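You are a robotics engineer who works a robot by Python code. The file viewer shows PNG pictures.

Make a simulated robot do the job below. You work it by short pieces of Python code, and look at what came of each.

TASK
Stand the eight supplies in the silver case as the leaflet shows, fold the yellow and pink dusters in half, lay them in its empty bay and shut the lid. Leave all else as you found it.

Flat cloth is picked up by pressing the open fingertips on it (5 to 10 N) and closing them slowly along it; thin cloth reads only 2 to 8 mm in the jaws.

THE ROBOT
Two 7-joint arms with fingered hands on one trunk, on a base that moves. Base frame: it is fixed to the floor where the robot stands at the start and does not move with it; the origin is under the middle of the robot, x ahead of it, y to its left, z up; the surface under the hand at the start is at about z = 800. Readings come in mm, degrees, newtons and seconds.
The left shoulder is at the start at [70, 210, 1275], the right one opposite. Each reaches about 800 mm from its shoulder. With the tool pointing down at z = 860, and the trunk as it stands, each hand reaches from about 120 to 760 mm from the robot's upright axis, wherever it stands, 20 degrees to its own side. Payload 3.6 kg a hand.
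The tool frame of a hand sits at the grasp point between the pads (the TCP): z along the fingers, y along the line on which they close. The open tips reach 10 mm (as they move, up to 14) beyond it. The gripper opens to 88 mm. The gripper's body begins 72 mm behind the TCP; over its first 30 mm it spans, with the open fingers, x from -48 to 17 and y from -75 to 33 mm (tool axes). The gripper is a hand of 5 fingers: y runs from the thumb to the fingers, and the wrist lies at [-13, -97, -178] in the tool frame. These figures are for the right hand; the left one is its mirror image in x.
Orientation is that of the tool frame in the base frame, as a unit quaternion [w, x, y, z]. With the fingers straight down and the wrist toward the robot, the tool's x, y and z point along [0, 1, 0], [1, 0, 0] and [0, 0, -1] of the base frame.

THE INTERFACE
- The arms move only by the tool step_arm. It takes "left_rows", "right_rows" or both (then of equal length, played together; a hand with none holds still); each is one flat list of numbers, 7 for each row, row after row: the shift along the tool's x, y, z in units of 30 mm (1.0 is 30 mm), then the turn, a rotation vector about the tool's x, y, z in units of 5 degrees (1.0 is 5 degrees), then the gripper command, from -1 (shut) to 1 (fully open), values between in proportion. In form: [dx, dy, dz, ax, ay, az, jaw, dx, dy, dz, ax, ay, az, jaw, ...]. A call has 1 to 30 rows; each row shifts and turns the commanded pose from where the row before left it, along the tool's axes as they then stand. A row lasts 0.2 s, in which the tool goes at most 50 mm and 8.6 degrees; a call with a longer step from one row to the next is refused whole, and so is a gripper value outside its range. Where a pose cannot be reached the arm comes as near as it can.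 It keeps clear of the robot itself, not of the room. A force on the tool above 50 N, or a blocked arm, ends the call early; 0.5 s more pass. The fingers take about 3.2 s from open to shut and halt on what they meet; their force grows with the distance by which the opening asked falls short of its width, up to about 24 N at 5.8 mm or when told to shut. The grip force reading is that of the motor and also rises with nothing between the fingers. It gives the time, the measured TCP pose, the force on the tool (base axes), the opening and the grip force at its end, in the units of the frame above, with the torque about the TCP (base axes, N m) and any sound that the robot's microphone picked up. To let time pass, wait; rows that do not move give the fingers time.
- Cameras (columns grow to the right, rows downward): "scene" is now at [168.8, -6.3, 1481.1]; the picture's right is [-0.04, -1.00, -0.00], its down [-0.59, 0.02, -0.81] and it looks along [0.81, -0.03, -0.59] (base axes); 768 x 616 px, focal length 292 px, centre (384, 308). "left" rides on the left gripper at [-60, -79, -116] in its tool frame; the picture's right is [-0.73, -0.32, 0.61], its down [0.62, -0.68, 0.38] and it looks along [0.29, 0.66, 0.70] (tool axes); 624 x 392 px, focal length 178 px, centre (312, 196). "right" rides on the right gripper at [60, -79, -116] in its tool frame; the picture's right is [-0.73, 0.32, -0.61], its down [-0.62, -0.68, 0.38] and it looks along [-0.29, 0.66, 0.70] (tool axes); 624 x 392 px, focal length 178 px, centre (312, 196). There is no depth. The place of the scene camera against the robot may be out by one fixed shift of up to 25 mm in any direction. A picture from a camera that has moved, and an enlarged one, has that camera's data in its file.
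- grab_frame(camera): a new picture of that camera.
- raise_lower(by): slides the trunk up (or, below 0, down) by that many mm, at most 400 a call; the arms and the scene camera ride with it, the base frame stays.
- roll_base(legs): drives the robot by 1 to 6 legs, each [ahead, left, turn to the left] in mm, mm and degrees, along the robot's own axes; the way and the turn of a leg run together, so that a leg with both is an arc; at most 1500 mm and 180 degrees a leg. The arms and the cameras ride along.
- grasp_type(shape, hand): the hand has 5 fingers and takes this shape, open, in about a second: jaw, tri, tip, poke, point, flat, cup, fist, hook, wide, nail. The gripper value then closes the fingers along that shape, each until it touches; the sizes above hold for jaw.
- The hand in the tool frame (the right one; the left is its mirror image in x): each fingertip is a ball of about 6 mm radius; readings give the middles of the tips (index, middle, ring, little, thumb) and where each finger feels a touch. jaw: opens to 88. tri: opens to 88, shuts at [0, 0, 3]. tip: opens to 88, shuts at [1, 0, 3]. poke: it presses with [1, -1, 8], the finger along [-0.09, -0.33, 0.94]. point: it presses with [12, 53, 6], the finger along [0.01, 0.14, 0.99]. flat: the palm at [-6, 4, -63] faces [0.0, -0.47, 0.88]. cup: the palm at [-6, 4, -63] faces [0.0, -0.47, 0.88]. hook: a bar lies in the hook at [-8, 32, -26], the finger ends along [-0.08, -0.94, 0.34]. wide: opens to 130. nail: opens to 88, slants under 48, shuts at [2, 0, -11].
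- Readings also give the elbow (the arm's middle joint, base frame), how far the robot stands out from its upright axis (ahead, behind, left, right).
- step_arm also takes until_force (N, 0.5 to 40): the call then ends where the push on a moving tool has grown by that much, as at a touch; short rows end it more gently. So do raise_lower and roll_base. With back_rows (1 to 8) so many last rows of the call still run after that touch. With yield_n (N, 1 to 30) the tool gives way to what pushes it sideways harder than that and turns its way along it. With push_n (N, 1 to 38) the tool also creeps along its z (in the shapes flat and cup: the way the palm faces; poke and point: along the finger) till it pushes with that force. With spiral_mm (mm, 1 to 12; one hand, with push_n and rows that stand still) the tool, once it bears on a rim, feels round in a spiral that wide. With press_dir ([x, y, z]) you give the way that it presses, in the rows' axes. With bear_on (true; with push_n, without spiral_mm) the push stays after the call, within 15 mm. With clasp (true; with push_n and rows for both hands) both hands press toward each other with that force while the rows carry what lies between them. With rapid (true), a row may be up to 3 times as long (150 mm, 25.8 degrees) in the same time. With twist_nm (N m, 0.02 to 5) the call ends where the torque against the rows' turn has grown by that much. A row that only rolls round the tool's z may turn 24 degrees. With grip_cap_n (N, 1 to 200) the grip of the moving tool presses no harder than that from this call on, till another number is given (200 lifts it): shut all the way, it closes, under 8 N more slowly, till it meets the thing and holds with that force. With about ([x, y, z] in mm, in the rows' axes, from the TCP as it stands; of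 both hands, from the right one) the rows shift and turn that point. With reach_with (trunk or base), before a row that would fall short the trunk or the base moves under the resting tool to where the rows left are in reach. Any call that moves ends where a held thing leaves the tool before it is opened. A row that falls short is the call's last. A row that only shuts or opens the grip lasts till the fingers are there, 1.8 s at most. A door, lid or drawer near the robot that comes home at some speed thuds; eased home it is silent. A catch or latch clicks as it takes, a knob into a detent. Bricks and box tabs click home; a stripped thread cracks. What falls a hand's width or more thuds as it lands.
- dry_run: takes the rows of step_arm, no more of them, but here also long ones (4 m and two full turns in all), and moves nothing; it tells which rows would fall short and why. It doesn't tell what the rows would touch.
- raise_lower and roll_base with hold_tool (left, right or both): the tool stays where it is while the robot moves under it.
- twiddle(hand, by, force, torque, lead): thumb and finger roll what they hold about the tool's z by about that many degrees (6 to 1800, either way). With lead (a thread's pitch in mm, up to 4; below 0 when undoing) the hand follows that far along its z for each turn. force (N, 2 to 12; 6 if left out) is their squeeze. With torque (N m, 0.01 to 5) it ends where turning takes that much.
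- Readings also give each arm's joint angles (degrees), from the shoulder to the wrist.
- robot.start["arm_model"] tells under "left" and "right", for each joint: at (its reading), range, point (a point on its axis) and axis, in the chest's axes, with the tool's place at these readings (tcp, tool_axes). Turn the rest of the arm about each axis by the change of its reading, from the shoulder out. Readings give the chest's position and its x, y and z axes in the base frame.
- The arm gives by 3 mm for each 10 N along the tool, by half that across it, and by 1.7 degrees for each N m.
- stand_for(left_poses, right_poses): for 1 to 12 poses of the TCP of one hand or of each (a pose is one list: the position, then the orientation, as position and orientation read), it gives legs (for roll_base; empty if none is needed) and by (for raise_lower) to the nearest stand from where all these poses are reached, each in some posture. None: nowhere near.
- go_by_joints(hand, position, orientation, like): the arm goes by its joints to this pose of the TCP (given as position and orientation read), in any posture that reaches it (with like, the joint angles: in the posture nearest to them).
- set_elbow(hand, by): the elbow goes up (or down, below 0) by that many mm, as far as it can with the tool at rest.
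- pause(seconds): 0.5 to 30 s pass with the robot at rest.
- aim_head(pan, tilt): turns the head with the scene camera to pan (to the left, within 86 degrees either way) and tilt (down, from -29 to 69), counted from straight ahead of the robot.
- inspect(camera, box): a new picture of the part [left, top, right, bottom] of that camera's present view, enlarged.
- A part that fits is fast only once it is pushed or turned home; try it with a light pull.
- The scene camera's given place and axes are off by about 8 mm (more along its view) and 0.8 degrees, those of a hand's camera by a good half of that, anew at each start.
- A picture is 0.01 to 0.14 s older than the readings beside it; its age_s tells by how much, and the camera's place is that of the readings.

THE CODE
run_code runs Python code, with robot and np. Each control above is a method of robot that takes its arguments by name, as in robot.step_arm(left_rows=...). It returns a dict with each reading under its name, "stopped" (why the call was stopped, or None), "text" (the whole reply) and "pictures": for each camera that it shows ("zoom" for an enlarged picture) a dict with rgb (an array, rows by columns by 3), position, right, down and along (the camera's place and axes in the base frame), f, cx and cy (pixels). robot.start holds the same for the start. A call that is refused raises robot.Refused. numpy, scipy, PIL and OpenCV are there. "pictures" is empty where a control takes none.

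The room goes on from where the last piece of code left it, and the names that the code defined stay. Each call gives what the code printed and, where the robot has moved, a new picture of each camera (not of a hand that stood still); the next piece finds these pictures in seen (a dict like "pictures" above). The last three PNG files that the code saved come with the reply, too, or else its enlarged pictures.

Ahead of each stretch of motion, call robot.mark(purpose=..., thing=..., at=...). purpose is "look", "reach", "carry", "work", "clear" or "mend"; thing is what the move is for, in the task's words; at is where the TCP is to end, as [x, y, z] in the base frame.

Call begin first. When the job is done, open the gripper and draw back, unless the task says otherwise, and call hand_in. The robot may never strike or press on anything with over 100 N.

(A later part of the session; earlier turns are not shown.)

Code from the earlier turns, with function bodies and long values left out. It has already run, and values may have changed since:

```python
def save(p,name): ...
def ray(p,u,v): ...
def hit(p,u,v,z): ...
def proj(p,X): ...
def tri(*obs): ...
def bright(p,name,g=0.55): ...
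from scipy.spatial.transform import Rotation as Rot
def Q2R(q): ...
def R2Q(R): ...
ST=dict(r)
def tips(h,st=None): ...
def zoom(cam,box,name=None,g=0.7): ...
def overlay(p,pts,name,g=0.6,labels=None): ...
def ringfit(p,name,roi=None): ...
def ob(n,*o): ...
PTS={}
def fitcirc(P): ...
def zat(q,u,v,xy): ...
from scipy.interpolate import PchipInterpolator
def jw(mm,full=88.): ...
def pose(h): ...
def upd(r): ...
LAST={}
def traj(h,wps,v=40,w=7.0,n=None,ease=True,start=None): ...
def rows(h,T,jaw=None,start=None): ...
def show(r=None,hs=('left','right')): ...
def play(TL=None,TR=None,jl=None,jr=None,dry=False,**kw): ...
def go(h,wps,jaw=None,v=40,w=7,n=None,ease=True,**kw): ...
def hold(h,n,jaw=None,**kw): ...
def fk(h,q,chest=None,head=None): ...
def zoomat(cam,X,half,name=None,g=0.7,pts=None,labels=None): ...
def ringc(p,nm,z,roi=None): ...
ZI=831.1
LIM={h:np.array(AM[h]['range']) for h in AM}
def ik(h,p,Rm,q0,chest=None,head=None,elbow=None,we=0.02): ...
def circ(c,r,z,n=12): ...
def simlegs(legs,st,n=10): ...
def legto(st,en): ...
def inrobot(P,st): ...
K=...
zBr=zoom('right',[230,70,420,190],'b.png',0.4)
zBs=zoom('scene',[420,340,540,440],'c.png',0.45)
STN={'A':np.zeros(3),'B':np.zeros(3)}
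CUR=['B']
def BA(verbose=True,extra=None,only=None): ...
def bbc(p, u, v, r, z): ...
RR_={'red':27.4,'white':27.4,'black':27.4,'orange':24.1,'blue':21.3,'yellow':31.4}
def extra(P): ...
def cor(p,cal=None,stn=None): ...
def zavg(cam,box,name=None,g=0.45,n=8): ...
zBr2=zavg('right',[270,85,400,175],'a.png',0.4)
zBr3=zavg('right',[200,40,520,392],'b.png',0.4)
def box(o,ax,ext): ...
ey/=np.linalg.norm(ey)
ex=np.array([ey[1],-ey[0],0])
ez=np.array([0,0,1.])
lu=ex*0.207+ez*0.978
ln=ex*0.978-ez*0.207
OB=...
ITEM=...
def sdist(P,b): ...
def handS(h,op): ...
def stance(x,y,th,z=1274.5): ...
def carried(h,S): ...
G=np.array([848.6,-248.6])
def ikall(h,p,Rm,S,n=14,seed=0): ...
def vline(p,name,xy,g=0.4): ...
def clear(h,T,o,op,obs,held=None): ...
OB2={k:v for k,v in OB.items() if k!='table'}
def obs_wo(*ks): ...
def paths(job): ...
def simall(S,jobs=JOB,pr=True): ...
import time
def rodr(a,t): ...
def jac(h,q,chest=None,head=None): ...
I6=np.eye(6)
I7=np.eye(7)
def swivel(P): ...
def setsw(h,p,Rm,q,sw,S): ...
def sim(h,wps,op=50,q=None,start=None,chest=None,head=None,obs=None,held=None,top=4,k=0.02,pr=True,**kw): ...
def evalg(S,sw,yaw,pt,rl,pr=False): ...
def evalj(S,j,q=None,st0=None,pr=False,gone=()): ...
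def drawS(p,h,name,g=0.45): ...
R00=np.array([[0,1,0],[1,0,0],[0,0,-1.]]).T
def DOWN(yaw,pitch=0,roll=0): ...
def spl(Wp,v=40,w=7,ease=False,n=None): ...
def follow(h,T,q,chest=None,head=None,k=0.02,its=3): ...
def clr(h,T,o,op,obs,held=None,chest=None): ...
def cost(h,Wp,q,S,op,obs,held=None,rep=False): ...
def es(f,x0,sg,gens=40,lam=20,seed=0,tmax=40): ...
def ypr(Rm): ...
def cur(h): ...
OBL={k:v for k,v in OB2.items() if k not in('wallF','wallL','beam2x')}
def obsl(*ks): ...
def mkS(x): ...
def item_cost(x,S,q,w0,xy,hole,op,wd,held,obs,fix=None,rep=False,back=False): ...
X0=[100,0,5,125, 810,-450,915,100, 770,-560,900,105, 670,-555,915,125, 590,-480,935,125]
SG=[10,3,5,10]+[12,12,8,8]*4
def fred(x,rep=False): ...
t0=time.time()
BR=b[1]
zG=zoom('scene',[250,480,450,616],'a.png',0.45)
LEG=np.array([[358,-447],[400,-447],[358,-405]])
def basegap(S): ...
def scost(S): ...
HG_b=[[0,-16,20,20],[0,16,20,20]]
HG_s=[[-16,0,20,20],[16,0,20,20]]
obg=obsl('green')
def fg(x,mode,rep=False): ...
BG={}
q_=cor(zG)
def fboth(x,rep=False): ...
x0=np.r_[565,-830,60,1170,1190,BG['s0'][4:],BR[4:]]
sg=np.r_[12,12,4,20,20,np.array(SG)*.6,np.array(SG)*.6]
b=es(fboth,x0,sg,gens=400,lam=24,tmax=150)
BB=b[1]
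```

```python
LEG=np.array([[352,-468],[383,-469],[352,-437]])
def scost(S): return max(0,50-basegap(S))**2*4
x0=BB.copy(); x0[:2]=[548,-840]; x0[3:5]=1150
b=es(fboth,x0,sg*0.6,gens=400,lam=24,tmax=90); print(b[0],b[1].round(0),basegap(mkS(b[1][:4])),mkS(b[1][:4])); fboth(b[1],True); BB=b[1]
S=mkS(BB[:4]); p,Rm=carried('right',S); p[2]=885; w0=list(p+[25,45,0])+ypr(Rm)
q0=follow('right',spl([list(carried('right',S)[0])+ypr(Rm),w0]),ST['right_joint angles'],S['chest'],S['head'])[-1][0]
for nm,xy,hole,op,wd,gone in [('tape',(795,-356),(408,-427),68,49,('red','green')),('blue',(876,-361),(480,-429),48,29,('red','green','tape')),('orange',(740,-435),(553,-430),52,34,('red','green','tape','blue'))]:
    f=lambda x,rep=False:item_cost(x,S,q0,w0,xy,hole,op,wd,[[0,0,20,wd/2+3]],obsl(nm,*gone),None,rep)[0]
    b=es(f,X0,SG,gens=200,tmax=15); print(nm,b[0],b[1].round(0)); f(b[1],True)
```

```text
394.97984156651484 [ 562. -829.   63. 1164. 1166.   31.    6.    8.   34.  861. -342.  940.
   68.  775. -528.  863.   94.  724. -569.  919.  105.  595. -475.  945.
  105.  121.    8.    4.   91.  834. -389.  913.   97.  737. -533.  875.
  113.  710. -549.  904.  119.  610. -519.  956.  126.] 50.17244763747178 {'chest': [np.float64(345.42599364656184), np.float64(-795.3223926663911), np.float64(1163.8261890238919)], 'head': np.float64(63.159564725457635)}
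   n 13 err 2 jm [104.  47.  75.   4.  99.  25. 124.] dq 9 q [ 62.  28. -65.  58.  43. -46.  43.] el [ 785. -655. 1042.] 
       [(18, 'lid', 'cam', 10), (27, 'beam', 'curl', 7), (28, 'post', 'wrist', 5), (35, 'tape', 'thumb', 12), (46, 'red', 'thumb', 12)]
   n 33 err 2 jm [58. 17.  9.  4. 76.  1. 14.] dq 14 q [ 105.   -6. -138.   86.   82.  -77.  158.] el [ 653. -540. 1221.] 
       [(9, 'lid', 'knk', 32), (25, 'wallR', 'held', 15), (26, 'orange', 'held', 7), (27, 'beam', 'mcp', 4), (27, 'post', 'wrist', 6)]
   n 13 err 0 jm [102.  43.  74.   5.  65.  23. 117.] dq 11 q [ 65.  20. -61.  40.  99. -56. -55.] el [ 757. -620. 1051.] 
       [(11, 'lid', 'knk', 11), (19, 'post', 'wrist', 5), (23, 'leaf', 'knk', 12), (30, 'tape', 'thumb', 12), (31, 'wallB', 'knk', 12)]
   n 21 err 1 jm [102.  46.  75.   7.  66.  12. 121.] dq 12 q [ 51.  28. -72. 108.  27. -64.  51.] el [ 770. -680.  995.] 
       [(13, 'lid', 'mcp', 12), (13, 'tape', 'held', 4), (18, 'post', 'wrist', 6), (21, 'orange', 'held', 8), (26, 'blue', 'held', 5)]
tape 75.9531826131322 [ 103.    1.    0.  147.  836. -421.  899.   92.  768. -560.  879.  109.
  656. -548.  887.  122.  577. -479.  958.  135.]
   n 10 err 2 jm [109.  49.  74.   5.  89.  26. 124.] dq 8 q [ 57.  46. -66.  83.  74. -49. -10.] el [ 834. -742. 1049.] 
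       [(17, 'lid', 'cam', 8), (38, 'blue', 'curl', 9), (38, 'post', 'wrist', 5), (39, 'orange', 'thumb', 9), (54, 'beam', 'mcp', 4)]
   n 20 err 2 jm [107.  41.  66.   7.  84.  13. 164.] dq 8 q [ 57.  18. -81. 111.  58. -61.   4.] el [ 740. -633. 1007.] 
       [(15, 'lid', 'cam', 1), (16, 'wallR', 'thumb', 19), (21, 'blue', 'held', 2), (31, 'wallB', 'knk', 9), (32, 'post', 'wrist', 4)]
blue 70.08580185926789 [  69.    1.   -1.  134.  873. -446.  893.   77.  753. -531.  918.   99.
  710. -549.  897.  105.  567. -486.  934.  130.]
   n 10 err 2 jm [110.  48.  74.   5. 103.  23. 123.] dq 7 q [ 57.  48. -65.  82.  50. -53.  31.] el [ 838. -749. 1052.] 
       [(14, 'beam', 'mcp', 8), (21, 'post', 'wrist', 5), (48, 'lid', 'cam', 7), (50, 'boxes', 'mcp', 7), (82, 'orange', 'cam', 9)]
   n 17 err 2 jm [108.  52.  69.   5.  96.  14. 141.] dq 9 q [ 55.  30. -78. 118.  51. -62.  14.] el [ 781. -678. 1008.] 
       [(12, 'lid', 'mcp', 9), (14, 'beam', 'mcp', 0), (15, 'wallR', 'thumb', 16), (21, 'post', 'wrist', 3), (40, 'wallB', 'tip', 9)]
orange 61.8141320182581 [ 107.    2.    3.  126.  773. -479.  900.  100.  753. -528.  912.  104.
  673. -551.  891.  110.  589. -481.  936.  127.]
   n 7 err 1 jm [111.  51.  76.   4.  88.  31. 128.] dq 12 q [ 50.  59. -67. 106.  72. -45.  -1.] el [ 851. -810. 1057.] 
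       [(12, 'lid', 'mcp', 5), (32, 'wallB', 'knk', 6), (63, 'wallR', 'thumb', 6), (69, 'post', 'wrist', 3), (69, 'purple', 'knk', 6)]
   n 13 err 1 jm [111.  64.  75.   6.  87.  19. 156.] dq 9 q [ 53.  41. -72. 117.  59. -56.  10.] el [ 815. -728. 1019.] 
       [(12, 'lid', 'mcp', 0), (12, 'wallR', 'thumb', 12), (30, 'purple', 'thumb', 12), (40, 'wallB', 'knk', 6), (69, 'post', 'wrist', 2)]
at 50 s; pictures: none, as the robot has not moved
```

```python
st=ST['robot x, y, heading']; LG=[legto(st,(345,-800,63))]; print(LG,[round(basegap(stance(*k))) for k in simlegs(LG,st)])
robot.mark(purpose='reach',thing='green box (supply behind the lid)',at=[736,-690,884])
r=upd(robot.roll_base(legs=LG)); show(r); print(ST['robot x, y, heading'],ST['chest position'])
STN['C']=np.zeros(3); CUR[0]='C'
def look(*cams):
    for c in cams: upd(robot.grab_frame(camera=c)); LAST[c]['stn']=CUR[0]
look('scene','left','right')
zC=zoomat('scene',[520,-370,840],110,'a.png',pts=[PTS[k] for k in K+['r_black','r_yellow','sg_fl','sg_nl']])
zCl=zoomat('left',[520,-370,840],160,'b.png',g=0.55,pts=[PTS[k] for k in K+['r_black','r_yellow','sg_fl','sg_nl']])
```

```text
[[-13.391838956595121, 147.22445660067063, -22.5]] [99, 94, 88, 83, 78, 73, 68, 64, 59, 54]
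left [ 395.6 -377.6  978.9] yaw 52.8 z [-0.  0. -1.] F [0.7, 0.0, -0.6] w 33.4 g 10.5 el [48.0, -375.0, 1221.0] q [74.8, 59.1, -102.5, 139.2, -152.3, 71.5, -97.3]
right [ 739.7 -691.9  883.4] yaw 78.0 z [ 0.  0. -1.] F [0.2, 0.2, 0.3] w 55.8 g 0.0 el [841.0, -971.0, 1263.0] q [40.1, 93.4, -101.7, 137.5, -13.1, -35.9, 86.5]
  > left_touch: [[-5.9, 19.0, 3.3], [4.9, 19.7, 2.8], -, -, [0.2, -22.0, 2.4]]
[345.1, -797.2, 63.2] [349.9, -799.8, 1274.5]
at 52 s; pictures: scene, right, left, a.png, b.png
```

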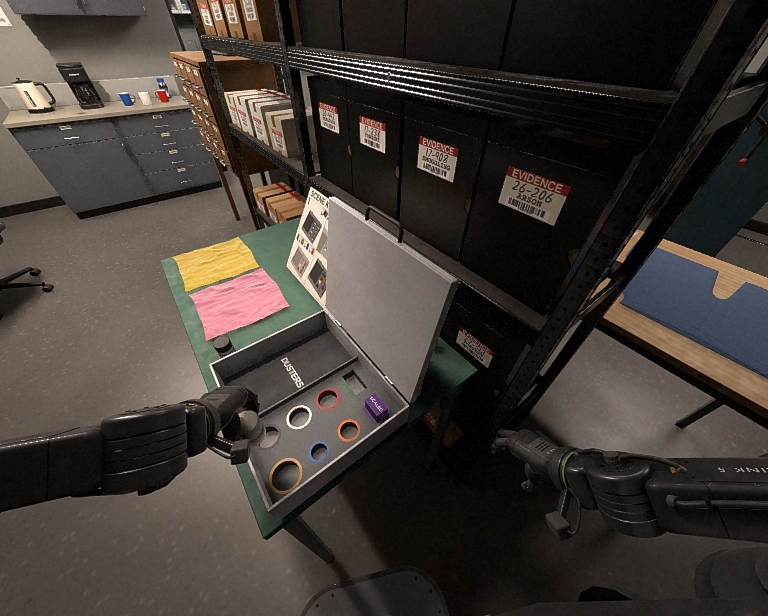

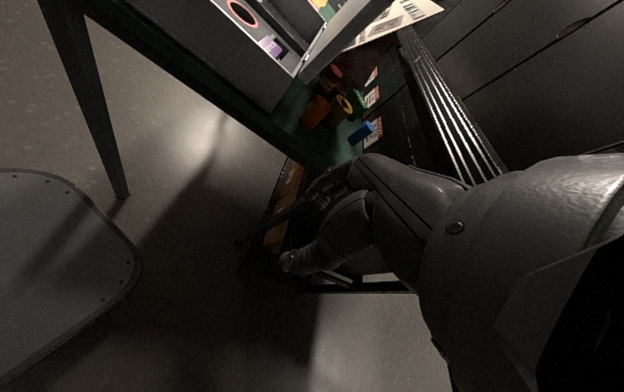

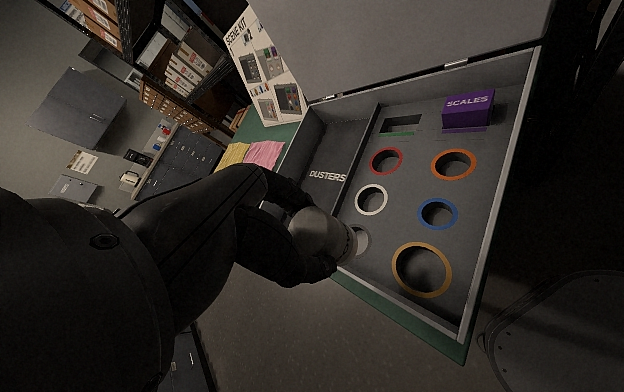

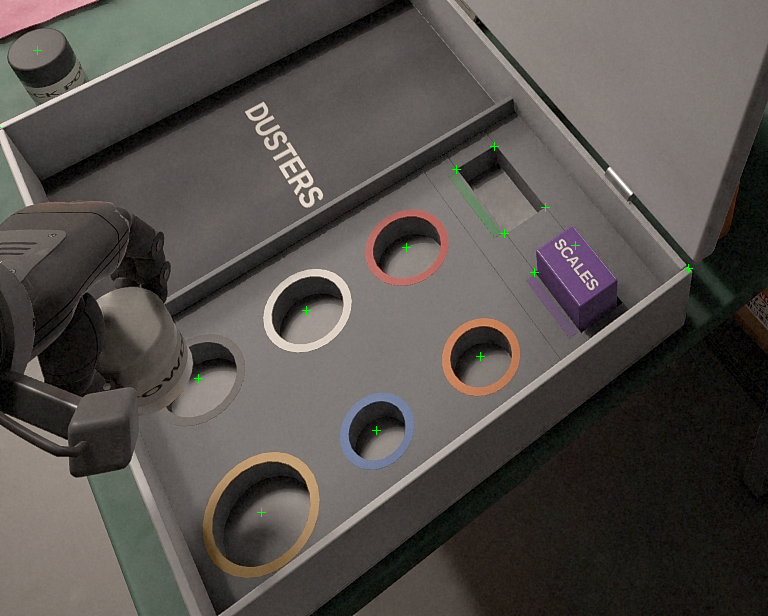

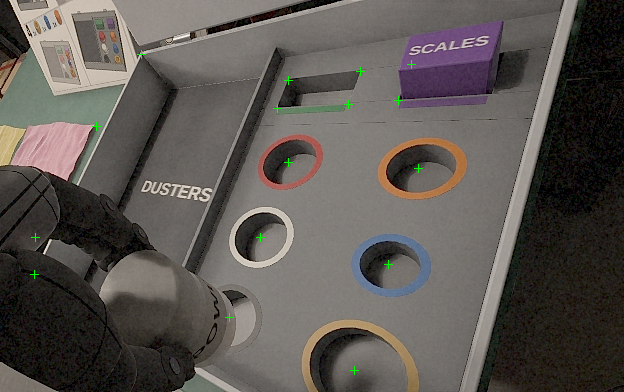

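```python
for p,D in [(zC,dict(white=(308,310),red=(406.5,247.5),yellow=(261.5,514.5),blue=(377,431),orange=(481,356.5))),(zCl,dict(white=(261.5,237),red=(290.5,162),orange=(422.5,168),blue=(391,265)))]:
    for k,(u,v) in D.items(): ob('r_'+k,bbc(p,u,v,RR_[k],ZI))
ob('sg_fr',(zC,545,208),(zCl,361,71)); ob('sg_fl',(zC,495,146),(zCl,289,80)); ob('sg_nl',(zC,457,170)); ob('blackTop',(zC,38,51)); ob('cBR',(zC,690,268))
zCr=zavg('right',[285,50,400,150],'a.png',0.4)
BA(extra=extra,only=['r_red','r_white','r_black','r_orange','r_blue','r_yellow','sg_fr','sg_fl','sg_nr','sg_nl','blackTop'])
```

```text
scene [  0.81  -0.19  -0.77  -2.1    3.71   3.26   5.57 -13.28   3.6 ]
left [ 0.04  0.03 -0.17 -0.37 -5.86  1.37]
right [-0.13  0.24 -0.29  3.28  2.28 -2.63]
{'A': array([-0.3 ,  2.4 ,  0.09]), 'B': array([ 0.54, -0.49, -0.03]), 'C': array([0., 0., 0.])}
r_red [ 554.5 -338.   831.8] [0.1, 0.3, 1.0, 0.5, 0.2, 0.5, 0.3, 0.3]
r_white [ 482.1 -336.7  831.9] [0.6, 0.7, 0.1, 0.1, 0.7, 0.7, 0.5]
r_black [ 410.6 -335.5  831.8] [0.4, 1.5, 0.7]
r_orange [ 553.  -430.3  831.7] [0.1, 0.2, 1.2, 0.1, 0.3, 0.5, 0.3, 0.3]
r_blue [ 480.6 -429.   831.7] [0.1, 0.2, 1.1, 0.1, 1.1, 0.0, 0.2]
r_yellow [ 408.5 -427.6  831.8] [0.2, 0.7, 1.5, 0.2]
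sg_fr [ 645.  -371.3  831.7] [0.4, 0.5, 0.4, 0.9, 1.7, 0.5, 0.5]
sg_fl [ 645.8 -308.2  831.7] [0.2, 0.2, 1.1, 0.3, 0.5]
sg_nr [ 612.  -370.7  831.8] [0.4, 0.4, 0.2, 0.6, 1.5]
sg_nl [ 613.4 -307.5  831.7] [0.4, 0.3, 1.5, 0.7]
blackTop [413.1 -35.  853.1] [1.5, 1.1, 0.3, 0.3, 1.1, 0.3]
[2.1, 1.2, 0.9, 1.0, 0.9, 1.2, 1.6, 1.3, 0.6, 0.3, 1.9, 0.7, 1.4]
at 52 s; pictures: a.png
```

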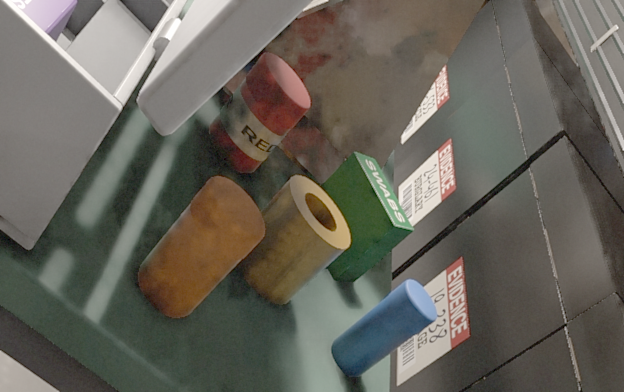

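```python
zBr2['stn']='B'; zBr['stn']='B'; zBs['stn']='B'; zBr3['stn']='B'
a,b=cor(zBr2),cor(zCr)
print('red',tri((a,381,119),(b,286,81)))
print('tape',tri((a,366,260),(b,321,212)))
print('orange',tri((a,199,205),(b,236,211)))
print('green c1',tri((a,456,215),(b,355,152)),'c2',tri((a,477,225),(b,374,158)))
print('blue',tri((cor(zBs),402,181),(b,421,302)))
X=hit(b,336,279,800); print('green bottom near-right',X,'far-right',hit(b,353,280,800),'top near-right',zat(b,397,227,X[:2]),'top far right',zat(b,414,228,hit(b,353,280,800)[:2]))
for z in (850,853,856): print(z,[hit(b,u,v,z)[:2].round(1).tolist() for u,v in [(355,152),(374,158),(414,228),(397,227)]],[hit(a,u,v,z)[:2].round(1).tolist() for u,v in [(456,215),(477,225)]])
print('lid lower outer corner',tri((a,54,58),(b,166,134)),'inner',tri((a,18,20),(b,139,98)))
```

```text
red (array([ 753. , -243.1,  851. ]), [0.2, 0.2])
tape (array([ 796.1, -348.3,  848.9]), [0.0, 0.0])
orange (array([ 739.9, -435.4,  856. ]), [0.6, 0.6])
green c1 (array([ 815.8, -244.9,  853.1]), [0.3, 0.3]) c2 (array([ 825.5, -252.3,  861.2]), [0.3, 0.3])
blue (array([ 874.1, -363.3,  858.7]), [0.6, 0.6])
green bottom near-right [ 858.45 -284.61  800.  ] far-right [ 875.55 -265.68  800.  ] top near-right [ 859.39 -285.    852.58] top far right [ 875.94 -265.84  853.87]
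850 [[818.7, -235.2], [837.8, -213.4], [881.4, -253.0], [862.7, -276.8]] [[816.8, -235.3], [830.2, -218.9]]
853 [[815.8, -245.5], [834.5, -224.2], [877.2, -263.0], [858.9, -286.3]] [[815.8, -243.7], [828.9, -227.6]]
856 [[812.8, -255.8], [831.1, -234.9], [872.9, -272.9], [855.0, -295.8]] [[814.9, -252.2], [827.7, -236.4]]
lid lower outer corner (array([ 692.3, -480.8,  879.3]), [0.0, 0.0]) inner (array([ 678.7, -480.2,  879.9]), [1.9, 1.9])
at 52 s; pictures: none, as the robot has not moved
```

```python
def cbox(c,r,hh): return box([c[0]-r*.9,c[1]-r*.9,800],[[1,0,0],[0,1,0],[0,0,1]],[2*r*.9,2*r*.9,hh])
IP={'red':np.array([753,-245.]),'tape':np.array([796,-350.]),'orange':np.array([740,-435.]),'blue':np.array([874.5,-362.])}
ITEM.update(red=cbox(IP['red'],21,54),tape=cbox(IP['tape'],25,53),orange=cbox(IP['orange'],17,58),blue=cbox(IP['blue'],15,59))
G=np.array([846.6,-254.7]); GY=47.5
ITEM['green']=box([815.8,-245,800],[[np.sin(np.radians(GY)),-np.cos(np.radians(GY)),0],[np.cos(np.radians(GY)),np.sin(np.radians(GY)),0],[0,0,1]],[59,29,54])
OB['lid']=box([677,-483,880],[ln,ey,lu],[15,368,316]); OBL['lid']=OB['lid']
obg=obsl('green'); obg.pop('wallB'); obg.pop('purple')
def SN(z=None): c=list(ST['chest position']); c[2]=z or c[2]; return dict(chest=c,head=ST['robot x, y, heading'][2])
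def lowered(h,w,q,z0,z1):
    for z in np.linspace(z0,z1,5)[1:]: S=SN(z); q=follow(h,[(np.array(w[:3]),DOWN(*w[3:]))],q,S['chest'],S['head'],k=0)[-1][0]
    return q
def fG(x,rep=False):
    pt,rl=x[:2]; V=[list(x[2+4*i:6+4*i])+[pt,rl] for i in range(6)]
    c0,q=cost('right',[cur('right'),V[0],V[1]],ST['right_joint angles'],SN(),48,obsl(),rep=rep)
    q=lowered('right',V[1],q,1274.5,1165); S=SN(1165); gr=[*G,843,GY,pt,rl]
    c1,q=cost('right',[V[1],[*G,900,GY,pt,rl],gr],q,S,48,obg,rep=rep)
    c2,q=cost('right',[gr,[*G,910,GY,pt,rl]]+V[2:]+[[629,-339,895,-1.3,pt,rl],[629,-339,858,-1.3,pt,rl]],q,S,25,obg,HG_s,rep=rep)
    return c0+c1+c2+max(0,abs(pt)-8)**2*3+0.1*(pt**2+rl**2)+max(0,abs(V[1][1]+385)-20)**2*.1+max(0,915-V[1][2])**2*.2
x0=[6,8, 800,-560,900,80, 850,-385,930,66, 861,-342,930,62, 775,-528,870,90, 724,-569,919,100, 595,-475,945,100]
b=es(fG,x0,[2,3]+[10,10,8,6]*6,gens=300,tmax=60); print(b[0],b[1].round(0)); fG(b[1],True); XG=b[1]
print(cur('left'))
c,ql=cost('left',[cur('left'),[315,-281,985,55,0,0]],ST['left_joint angles'],SN(),35,OB2,rep=True); print(lowered('left',[315,-281,985,55,0,0],ql,1274.5,1165))
```

```text
290.99822206838724 [   4.   12.  791. -550.  877.   69.  865. -389.  915.   59.  866. -359.
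  915.   61.  778. -518.  855.   76.  709. -544.  915.   93.  625. -521.
  966.  107.]
   n 9 err 0 jm [102.  57.  48.  12. 119.  50.  84.] dq 7 q [ 68.  55. -95.  87.  45. -31.  65.] el [ 859. -774. 1199.] 
       [(12, 'beam', 'mcp', 8), (30, 'lid', 'cam', 6), (40, 'blue', 'tip', 7), (40, 'post', 'fore', 8), (47, 'boxes', 'mcp', 8)]
   n 5 err 2 jm [ 89.  53.  55.  54. 108.  33. 102.] dq 10 q [ 74.  30. -92.  60.  49. -42.  70.] el [ 803. -651. 1088.] 
       [(15, 'lid', 'cam', 2), (19, 'beam', 'mcp', 0), (30, 'tape', 'thumb', 4), (40, 'post', 'fore', 0), (43, 'red', 'thumb', 4)]
   n 31 err 2 jm [58. 19. 11.  5. 83.  1. 10.] dq 13 q [ 104.   -4. -136.   88.   78.  -77.  162.] el [ 666. -547. 1218.] 
       [(10, 'lid', 'knk', 30), (12, 'beam', 'mcp', 3), (12, 'blue', 'held', 4), (27, 'orange', 'held', 7), (30, 'tape', 'held', 4)]
[np.float64(395.6), np.float64(-377.6), np.float64(978.9), np.float64(52.804079040930525), np.float64(-0.03653768324654702), np.float64(0.10858228572558151)]
   n 4 err 2 jm [91. 71. 45.  7. 14. 15. 54.] dq 6 q [  79.   76. -102.  128. -140.   52. -118.] el [ -23. -424. 1250.] 
       [(93, 'wallF', 'tip', 0), (100, 'self', 'upper', 0), (134, 'wallR', 'tip', 0), (175, 'wallL', 'tip', 3), (283, 'lid', 'knk', 0)]
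[  92.82   79.03  -93.61  132.32 -118.26   63.99 -128.29]
at 52 s; pictures: none, as the robot has not moved
```

```python
pt,rl=5,12
WI=[cur('right'),[795,-555,890,70,pt,rl],[852,-392,920,60,pt,rl]]
c0,q=cost('right',WI,ST['right_joint angles'],SN(),48,obsl(),rep=True)
q=lowered('right',WI[-1],q,1274.5,1165); S=SN(1165); gr=[*G,843,GY,pt,rl]
c1,q=cost('right',[WI[-1],[*G,900,GY,pt,rl],gr],q,S,48,obg,rep=True)
WO=[gr,[*G,912,GY,pt,rl],[852,-370,922,60,pt,rl],[785,-525,895,78,pt,rl],[705,-550,918,90,pt,rl],[615,-505,950,80,pt,rl],[629,-339,895,-1.3,pt,rl],[629,-339,858,-1.3,pt,rl]]
c2,q=cost('right',WO,q,S,25,obg,HG_s,rep=True)
TR=spl(WI,v=35,ease=True); TL=spl([cur('left'),[315,-281,985,55,0,0]],ease=True,n=len(TR))
r=play(TL,TR,jr=jw(48),dry=True)
```

```text
n 9 err 0 jm [104.  56.  48.  12. 122.  48.  84.] dq 8 q [ 66.  56. -91.  90.  42. -33.  67.] el [ 860. -783. 1195.] 
       [(21, 'lid', 'cam', 7), (25, 'beam', 'mcp', 8), (48, 'post', 'fore', 8), (50, 'blue', 'tip', 7), (60, 'boxes', 'mcp', 8)]
   n 5 err 0 jm [ 92.  53.  58.  51. 111.  31. 103.] dq 11 q [ 72.  30. -89.  60.  47. -43.  69.] el [ 802. -653. 1081.] 
       [(11, 'lid', 'cam', 2), (29, 'beam', 'mcp', 0), (30, 'tape', 'thumb', 4), (43, 'post', 'fore', 1), (43, 'red', 'thumb', 4)]
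   n 27 err 30 jm [57. 18. 10.  1. 83.  1. 10.] dq 14 q [ 104.   -5. -137.   88.   79.  -77.  162.] el [ 661. -545. 1219.] 
       [(9, 'lid', 'cam', 1), (20, 'blue', 'held', 3), (26, 'beam', 'mcp', 4), (29, 'wallR', 'held', 15), (35, 'tape', 'held', 4)]
12 every row is in reach
left fingertips at the last pose, as now bent (base frame): [[332.0, -266.0, 981.0], [320.0, -258.0, 982.0], [294.0, -272.0, 1040.0], [285.0, -266.0, 1044.0], [298.0, -302.0, 982.0]]
right fingertips at the last pose, as now bent (base frame): [[859.0, -358.0, 922.0], [872.0, -364.0, 918.0], [871.0, -414.0, 961.0], [879.0, -420.0, 964.0], [833.0, -420.0, 915.0]]
at 52 s; pictures: scene
```

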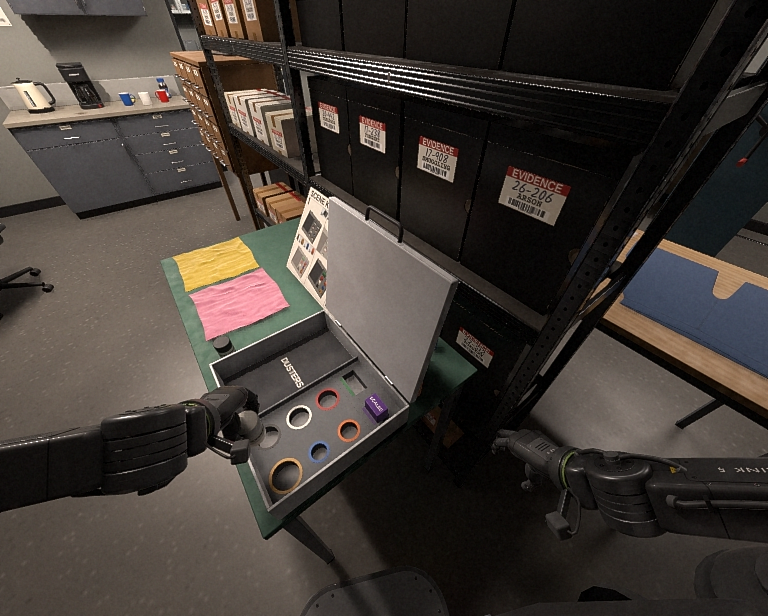

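```python
robot.mark(purpose='reach',thing='green swab box (supply)',at=[846.6,-254.7,843])
r=play(TL,TR,jr=jw(48)); show(r)
if not r['stopped']:
    r=upd(robot.raise_lower(by=-108,hold_tool='both')); show(r); print(ST['chest position'])
look('right')
zD=zavg('right',[180,60,400,260],'a.png',0.42)
```

```text
left [ 312.6 -279.8  984.4] yaw 54.8 z [ 0.  0. -1.] F [1.1, -0.3, -0.7] w 34.1 g 10.0 el [-26.0, -425.0, 1249.0] q [78.4, 76.6, -101.0, 128.3, -140.1, 51.6, -118.0]
right [ 849.3 -390.9  920.4] yaw 60.2 z [-0.14  0.18 -0.97] F [-0.8, -0.6, 1.3] w 49.0 g 0.0 el [859.0, -784.0, 1196.0] q [66.5, 56.4, -92.3, 91.5, 40.9, -33.2, 67.8]
  > left_touch: [[-5.8, 19.8, 2.2], [5.2, 18.4, 2.4], -, -, [0.3, -21.3, 2.2]]
  > left joints allow a turn about the tool's z of: [30.0, -130.0]
  > right joints allow a turn about the tool's z of: [130.0, -20.0]
left [ 313.4 -280.4  984.9] yaw 54.8 z [ 0.  0. -1.] F [1.0, 0.0, -0.9] w 33.1 g 9.5 el [-36.0, -434.0, 1169.0] q [92.7, 79.8, -93.6, 132.9, -118.8, 63.6, -128.0]
right [ 850.  -391.3  920.8] yaw 60.2 z [-0.14  0.18 -0.97] F [-0.1, 0.1, 1.1] w 49.0 g 0.1 el [870.0, -801.0, 1138.0] q [80.6, 62.0, -92.8, 100.9, 55.0, -43.7, 60.3]
  > left_touch: [[-5.6, 19.5, 3.9], [5.4, 18.8, 2.9], -, -, [-0.1, -21.5, 1.7]]
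[347.1, -797.7, 1166.6]
at 58 s; pictures: scene, right, left, a.png
```

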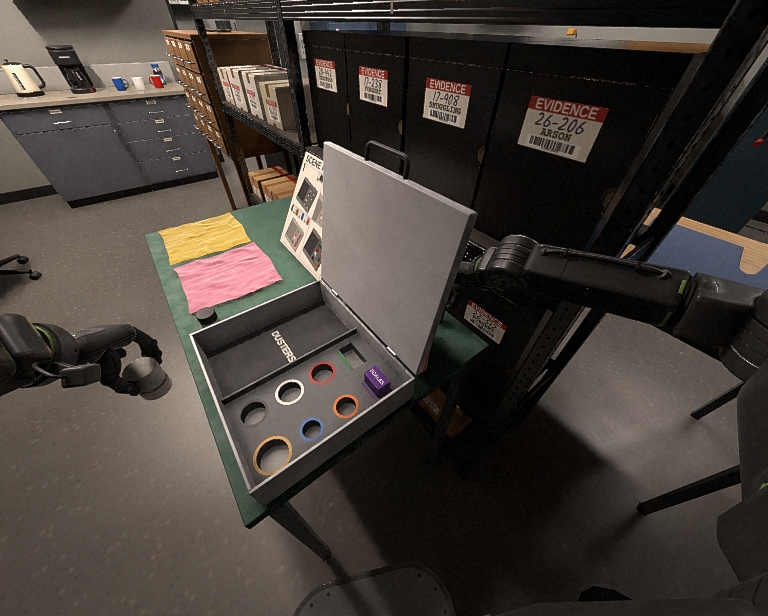

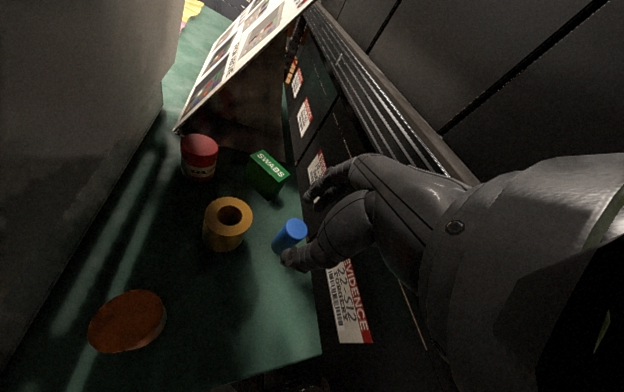

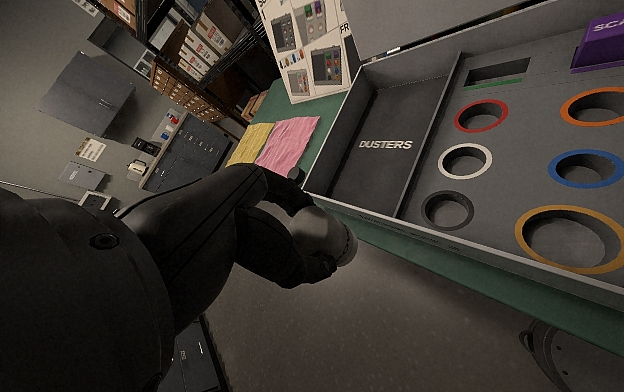

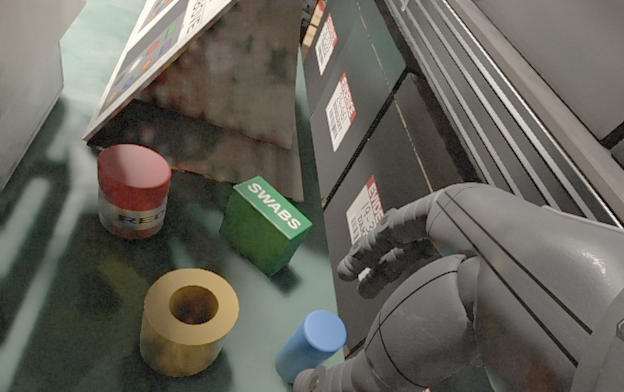

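```python
zD2=zavg('right',[235,135,315,205],'a.png',0.42)
zD3=zavg('right',[70,180,330,370],'b.png',0.42)
d=cor(zD); a,b=cor(zBr2),cor(zCr)
print('red',tri((a,381,119),(b,286,81),(d,134,166)))
print('tape',tri((a,366,260),(b,321,212),(d,193,305)))
print('blue',tri((cor(zBs),402,181),(b,421,302),(d,325,331)))
for n,o in dict(nl=[(a,456,215),(b,355,152),(d,233,187)],fl=[(b,374,158),(d,260,176)],fr=[(b,414,228),(d,313,224)],nr=[(b,397,227),(d,291,240)]).items(): print(n,tri(*o))
print('leaf',hit(d,82,139,800),hit(d,303,201,800))
```

```text
red (array([ 752.6, -247.6,  852.5]), [0.7, 0.4, 0.3])
tape (array([ 796.7, -345.6,  847.8]), [0.4, 0.2, 0.2])
blue (array([ 874.4, -362.5,  858.4]), [1.0, 0.4, 0.7])
nl (array([ 815.8, -244.8,  853.1]), [0.3, 0.3, 0.1])
fl (array([ 835.9, -222.6,  852.4]), [0.9, 0.9])
fr (array([ 877.6, -264.7,  853.6]), [1.1, 1.1])
nr (array([ 858.9, -286. ,  852.9]), [0.1, 0.1])
leaf [ 706.32 -173.73  800.  ] [ 899.36 -179.88  800.  ]
at 58 s; pictures: a.png, b.png
```

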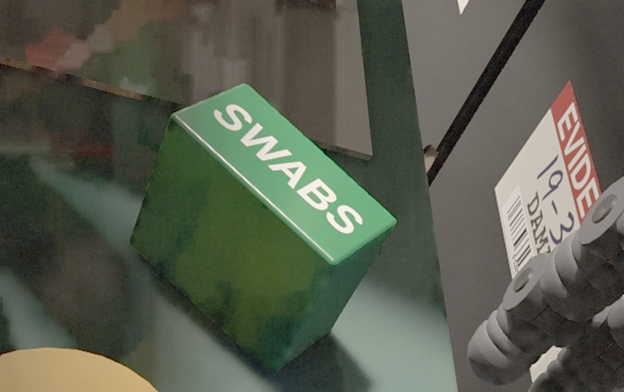

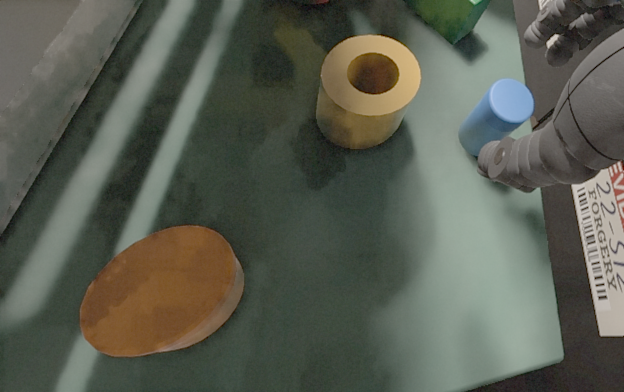

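```python
d2=cor(zD2); P=np.array([hit(d2,u,v,853) for u,v in [(171,114),(243,82),(398,221),(333,265)]]); print(P,P.mean(0))
v=(P[3]-P[0]+P[2]-P[1])/2; GY=np.degrees(np.arctan2(v[1],v[0]))+90; G=P.mean(0)[:2]; print(GY,np.linalg.norm(v))
d3=cor(zD3); print('orange',tri((a,199,205),(b,236,211),(d3,162,289)),'tape',hit(d3,371,75,848),'blue',hit(d3,511,101,858))
OB['leaf2']=box([706,-178,800],[ex,ey,ez],[195,400,60]); OB['leaf3']=box([770,-178,800],[ex,ey,ez],[95,400,220]); OBL['leaf2']=OB['leaf2']; OBL['leaf3']=OB['leaf3']
OBL['table']=box([324,-492,760],[ex,ey,ez],[596,1055,40])
IP.update(red=np.array([752.6,-247]),tape=np.array([796.7,-346])); ITEM.update(red=cbox(IP['red'],21,54),tape=cbox(IP['tape'],25,50))
obg=obsl('green'); obg.pop('wallB'); obg.pop('purple'); obg2=dict(obg); obg2['table']=box([700,-492,760],[ex,ey,ez],[220,130,45])
def fG(x,rep=False):
    pt,rl=x[:2]; V=[list(x[2+4*i:6+4*i])+[pt,rl] for i in range(5)]; S=SN(); gr=[*G,843,GY,pt,rl]
    c1,q=cost('right',[cur('right'),[G[0]+3,G[1]-8,888,GY+2,pt,rl],gr],ST['right_joint angles'],S,48,obg,rep=rep)
    c2,q=cost('right',[gr,[G[0]+3,G[1]-8,900,GY+3,pt,rl]]+V+[[629,-339,895,-1.3,pt,rl],[629,-339,858,-1.3,pt,rl]],q,S,25,obg2,HG_s,rep=rep)
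    return c1+c2+max(0,abs(pt)-8)**2*3+0.05*(pt**2+rl**2)
x0=[5,13, 855,-370,925,60, 785,-525,890,78, 709,-544,915,93, 625,-510,955,100, 610,-400,940,40]
b_=es(fG,x0,[2,2]+[10,10,8,6]*5,gens=300,tmax=60); print(b_[0],b_[1].round(0)); fG(b_[1],True); XG=b_[1]
```

```text
[[ 815.84 -244.53  853.  ]
 [ 835.24 -223.94  853.  ]
 [ 878.69 -264.86  853.  ]
 [ 857.91 -286.03  853.  ]] [ 846.92 -254.84  853.  ]
46.05645161815525 59.38569358283112
orange (array([ 740.1, -435.8,  856.1]), [0.8, 0.5, 0.5]) tape [ 796.27 -346.67  848.  ] blue [ 874.16 -361.78  858.  ]
245.590070430586 [   5.   11.  852. -358.  914.   57.  770. -512.  890.   85.  688. -544.
  897.   91.  658. -532.  911.   96.  588. -415.  956.   76.]
   n 5 err 2 jm [ 90.  53.  55.  51. 110.  33.  99.] dq 10 q [ 74.  30. -92.  61.  46. -44.  73.] el [ 799. -649. 1088.] 
       [(15, 'lid', 'cam', 2), (27, 'tape', 'thumb', 4), (29, 'beam', 'mcp', 0), (29, 'table', 'tip', 4), (32, 'leaf2', 'knk', 4)]
   n 28 err 2 jm [58. 18. 10.  4. 81.  1. 11.] dq 12 q [ 104.   -5. -137.   87.   80.  -77.  161.] el [ 658. -543. 1221.] 
       [(10, 'lid', 'knk', 27), (12, 'blue', 'held', 3), (12, 'wallR', 'held', 12), (24, 'orange', 'held', 6), (29, 'beam', 'mcp', 3)]
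at 58 s; pictures: none, as the robot has not moved
```

```python
pt,rl=5,11
T=spl([cur('right'),[G[0]+3,G[1]-8,888,GY+2,pt,rl],[G[0]+.8,G[1]+.8,868,GY,pt,rl]],v=32,ease=True)
r=play(TR=T); show(r,['right'])
GP=P.copy()
za=zoomat('right',[*G,855],80,'a.png',g=0.45,pts=list(GP)+list(tips('right')))
p0,R0=pose('right'); print([ (R0.T@(x-p0)).round(1) for x in GP],ST['right_fingertips'])
```

```text
right [ 848.1 -253.9  866.9] yaw 45.8 z [-0.08  0.19 -0.98] F [0.1, 0.0, 1.2] w 49.0 g 0.0 el [806.0, -653.0, 1101.0] q [76.5, 31.0, -92.0, 63.5, 47.8, -46.1, 71.9]
  > left_touch: [[-6.4, 20.3, 4.2], [5.2, 19.0, 3.2], -, -, [0.2, -21.1, 1.1]]
  > right joints allow a turn about the tool's z of: [60.0, -30.0]
[array([ 26.8, -16.9,  17.9]), array([26.7, 11.3, 20.3]), array([-31.9,  12.2,   9.1]), array([-31.3, -17.3,   6.7])] [[6.3, 29.9, 3.8], [-6.5, 29.6, 4.1], [-20.8, -6.0, -46.3], [-30.6, -6.8, -50.9], [-0.2, -31.2, 2.6]]
at 59 s; pictures: scene, right, a.png
```

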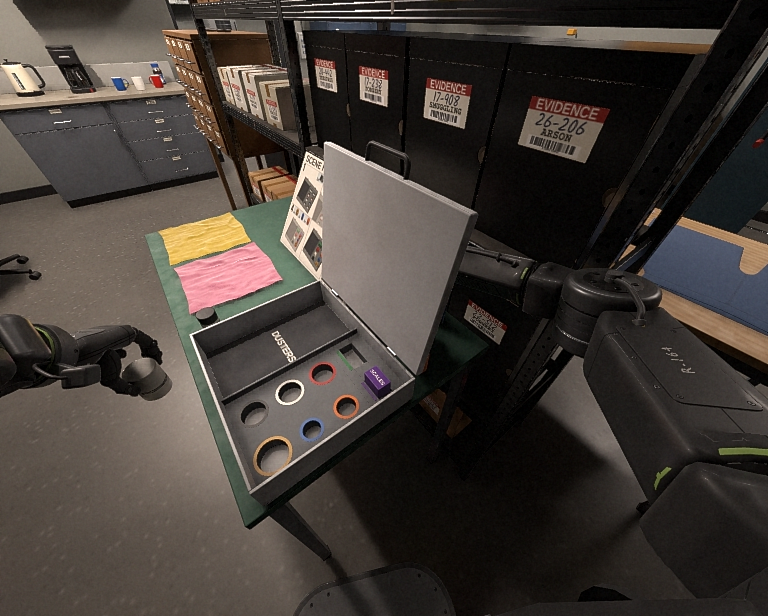

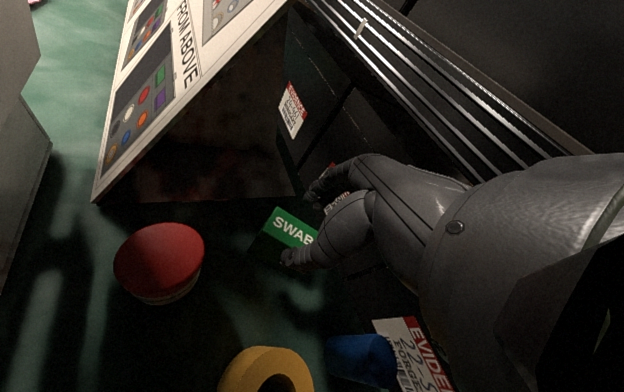

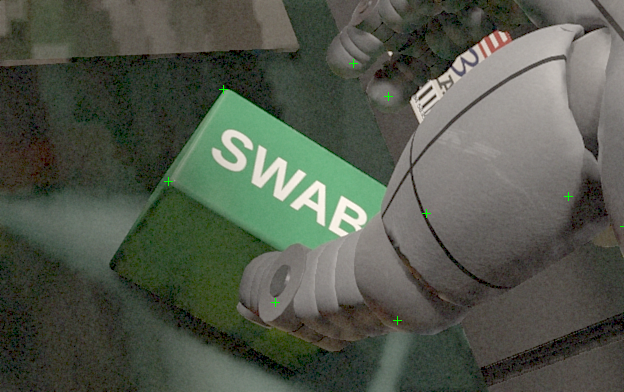

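```python
zRed=zavg('right',[90,190,250,330],'b.png',0.42,4)
T=spl([cur('right'),[G[0]+.8,G[1]+.5,842,GY,pt,rl]],v=10); r=play(TR=T,until_force=8); show(r,['right'])
r=hold('right',1,jaw=-1,grip_cap_n=8); r=hold('right',2); show(r,['right'])
za=zoomat('right',[*G,845],80,'a.png',g=0.45,pts=list(GP)+list(tips('right')))
V=[[852,-358,920,57,pt,rl],[772,-518,895,85,pt,rl],[690,-548,908,91,pt,rl],[650,-530,925,95,pt,rl],[590,-420,955,76,pt,rl]]
WO=[cur('right'),[G[0]+3,G[1]-8,902,GY+3,pt,rl]]+V+[[629,-339,893,-1.3,pt,rl]]
c2,q=cost('right',WO+[[629,-339,858,-1.3,pt,rl]],ST['right_joint angles'],SN(),25,obg2,HG_s,rep=True)
T=spl(WO,v=40,w=7.5,ease=True); r=play(TR=T,dry=True)
```

```text
right [ 847.8 -254.   841.9] yaw 45.8 z [-0.07  0.19 -0.98] F [-0.5, 0.3, 1.4] w 49.0 g 0.0 el [800.0, -650.0, 1088.0] q [73.9, 29.5, -91.9, 60.6, 45.9, -43.6, 72.6]
  > left_touch: [[-5.8, 20.4, 3.8], [5.7, 18.4, 3.2], -, -, [-0.2, -20.0, 2.5]]
  > right joints allow a turn about the tool's z of: [50.0, -20.0]
right [ 847.9 -254.1  841.7] yaw 45.8 z [-0.07  0.19 -0.98] F [-0.3, 0.2, 1.5] w 24.1 g 8.0 el [800.0, -650.0, 1088.0] q [73.8, 29.5, -91.9, 60.6, 45.8, -43.6, 72.6]
  > left_mean force: [0.93, 0.21, -0.48]
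  > left_touch: [[-6.5, 19.7, 4.4], [5.0, 19.0, 3.3], -, -, [0.0, -21.6, 1.7]]
  > right_mean force: [-0.47, 0.17, 1.46]
  > right_touch: [[7.9, 13.2, 3.1], [-7.3, 11.8, 2.6], -, -, [0.0, -17.1, 3.7]]
  > right joints allow a turn about the tool's z of: [50.0, -20.0]
   n 28 err 2 jm [58. 19. 10.  3. 82.  1. 11.] dq 12 q [ 104.   -4. -137.   88.   79.  -77.  161.] el [ 660. -543. 1221.] 
       [(10, 'lid', 'knk', 27), (18, 'blue', 'held', 3), (21, 'wallR', 'held', 12), (28, 'beam', 'mcp', 3), (32, 'orange', 'held', 6)]
28 every row is in reach
right fingertips at the last pose, as now bent (base frame): [[646.0, -334.0, 894.0], [646.0, -347.0, 891.0], [619.0, -372.0, 942.0], [619.0, -382.0, 945.0], [608.0, -340.0, 889.0]]
at 64 s; pictures: scene, right, b.png, a.png
```

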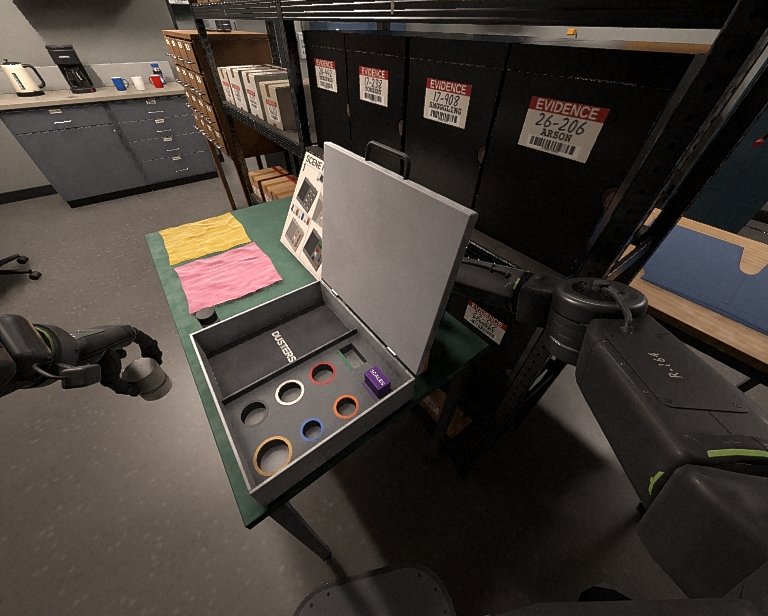

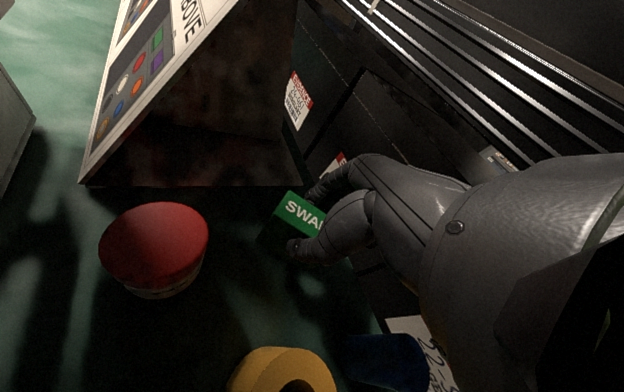

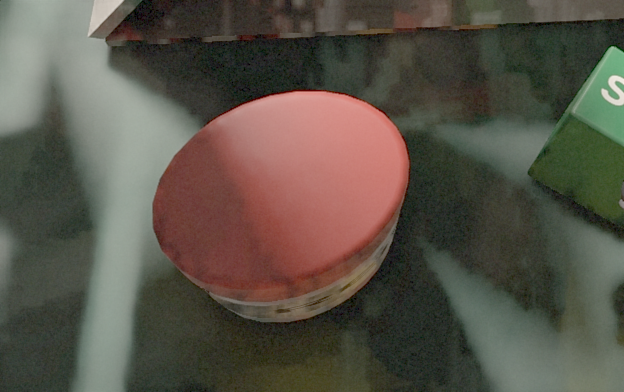

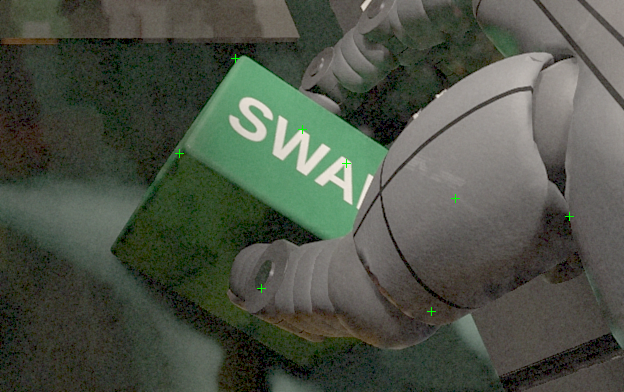

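```python
p0,R0=pose('right'); q_=cor(za)
GT=np.array([R0.T@(hit(q_,u,v,z)-p0) for u,v,z in [(243,56,853),(186,147,853),(111,251,800),(305,366,800)]]); print(GT)
S=SN(); o=follow('right',T,ST['right_joint angles'],S['chest'],S['head']); D,nm=clr('right',T,o,25,obg2,HG_s,S['chest'])
print(D['lid'][:,-7:].min(1).round(0)); print([x[2][3].round(0).tolist() for x in o[-12::2]])
if D['lid'][:,-7:].min()>18:
    robot.mark(purpose='carry',thing='green swab box (supply)',at=[630,-339,851])
    r=play(TR=T); show(r,['right'])
    SG4=[PTS[k] for k in ['sg_fl','sg_fr','sg_nr','sg_nl']]
    za=zoomat('right',[629,-339,850],85,'a.png',pts=SG4)
    zb=zoomat('scene',[629,-339,860],64,'b.png',pts=SG4)
```

```text
[[ 30.21  15.71  -4.35]
 [ 30.85 -12.48  -6.76]
 [ 20.72 -16.57  45.1 ]
 [-35.02 -17.12  34.38]]
[ 34.  35.  41.  48.  62.  87. 113. 137. 157. 170. 175. 173. 152. 123.
  97.  79.  76.  68.  62.  54.  47.  40.  41.  47.  52.  51.  53.  54.]
[[840.0, -706.0, 1111.0], [819.0, -658.0, 1152.0], [778.0, -615.0, 1218.0], [733.0, -586.0, 1249.0], [694.0, -566.0, 1256.0], [668.0, -552.0, 1249.0]]
right [ 629.  -340.6  893.9] yaw -0.9 z [ 0.09  0.19 -0.98] F [-0.6, 0.2, 1.3] w 23.7 g 7.8 el [675.0, -555.0, 1241.0] q [107.7, -1.3, -132.4, 91.2, 79.4, -80.8, 159.2]
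  > left_touch: [[-7.0, 18.5, 4.0], [6.2, 19.2, 4.1], -, -, [1.1, -20.6, 2.0]]
  > right_touch: [[7.0, 11.4, 3.1], [-7.8, 11.9, 3.3], -, -, [-0.6, -19.1, 3.1]]
  > right joints allow a turn about the tool's z of: [40.0, -250.0]
at 70 s; pictures: scene, right, a.png, b.png
```

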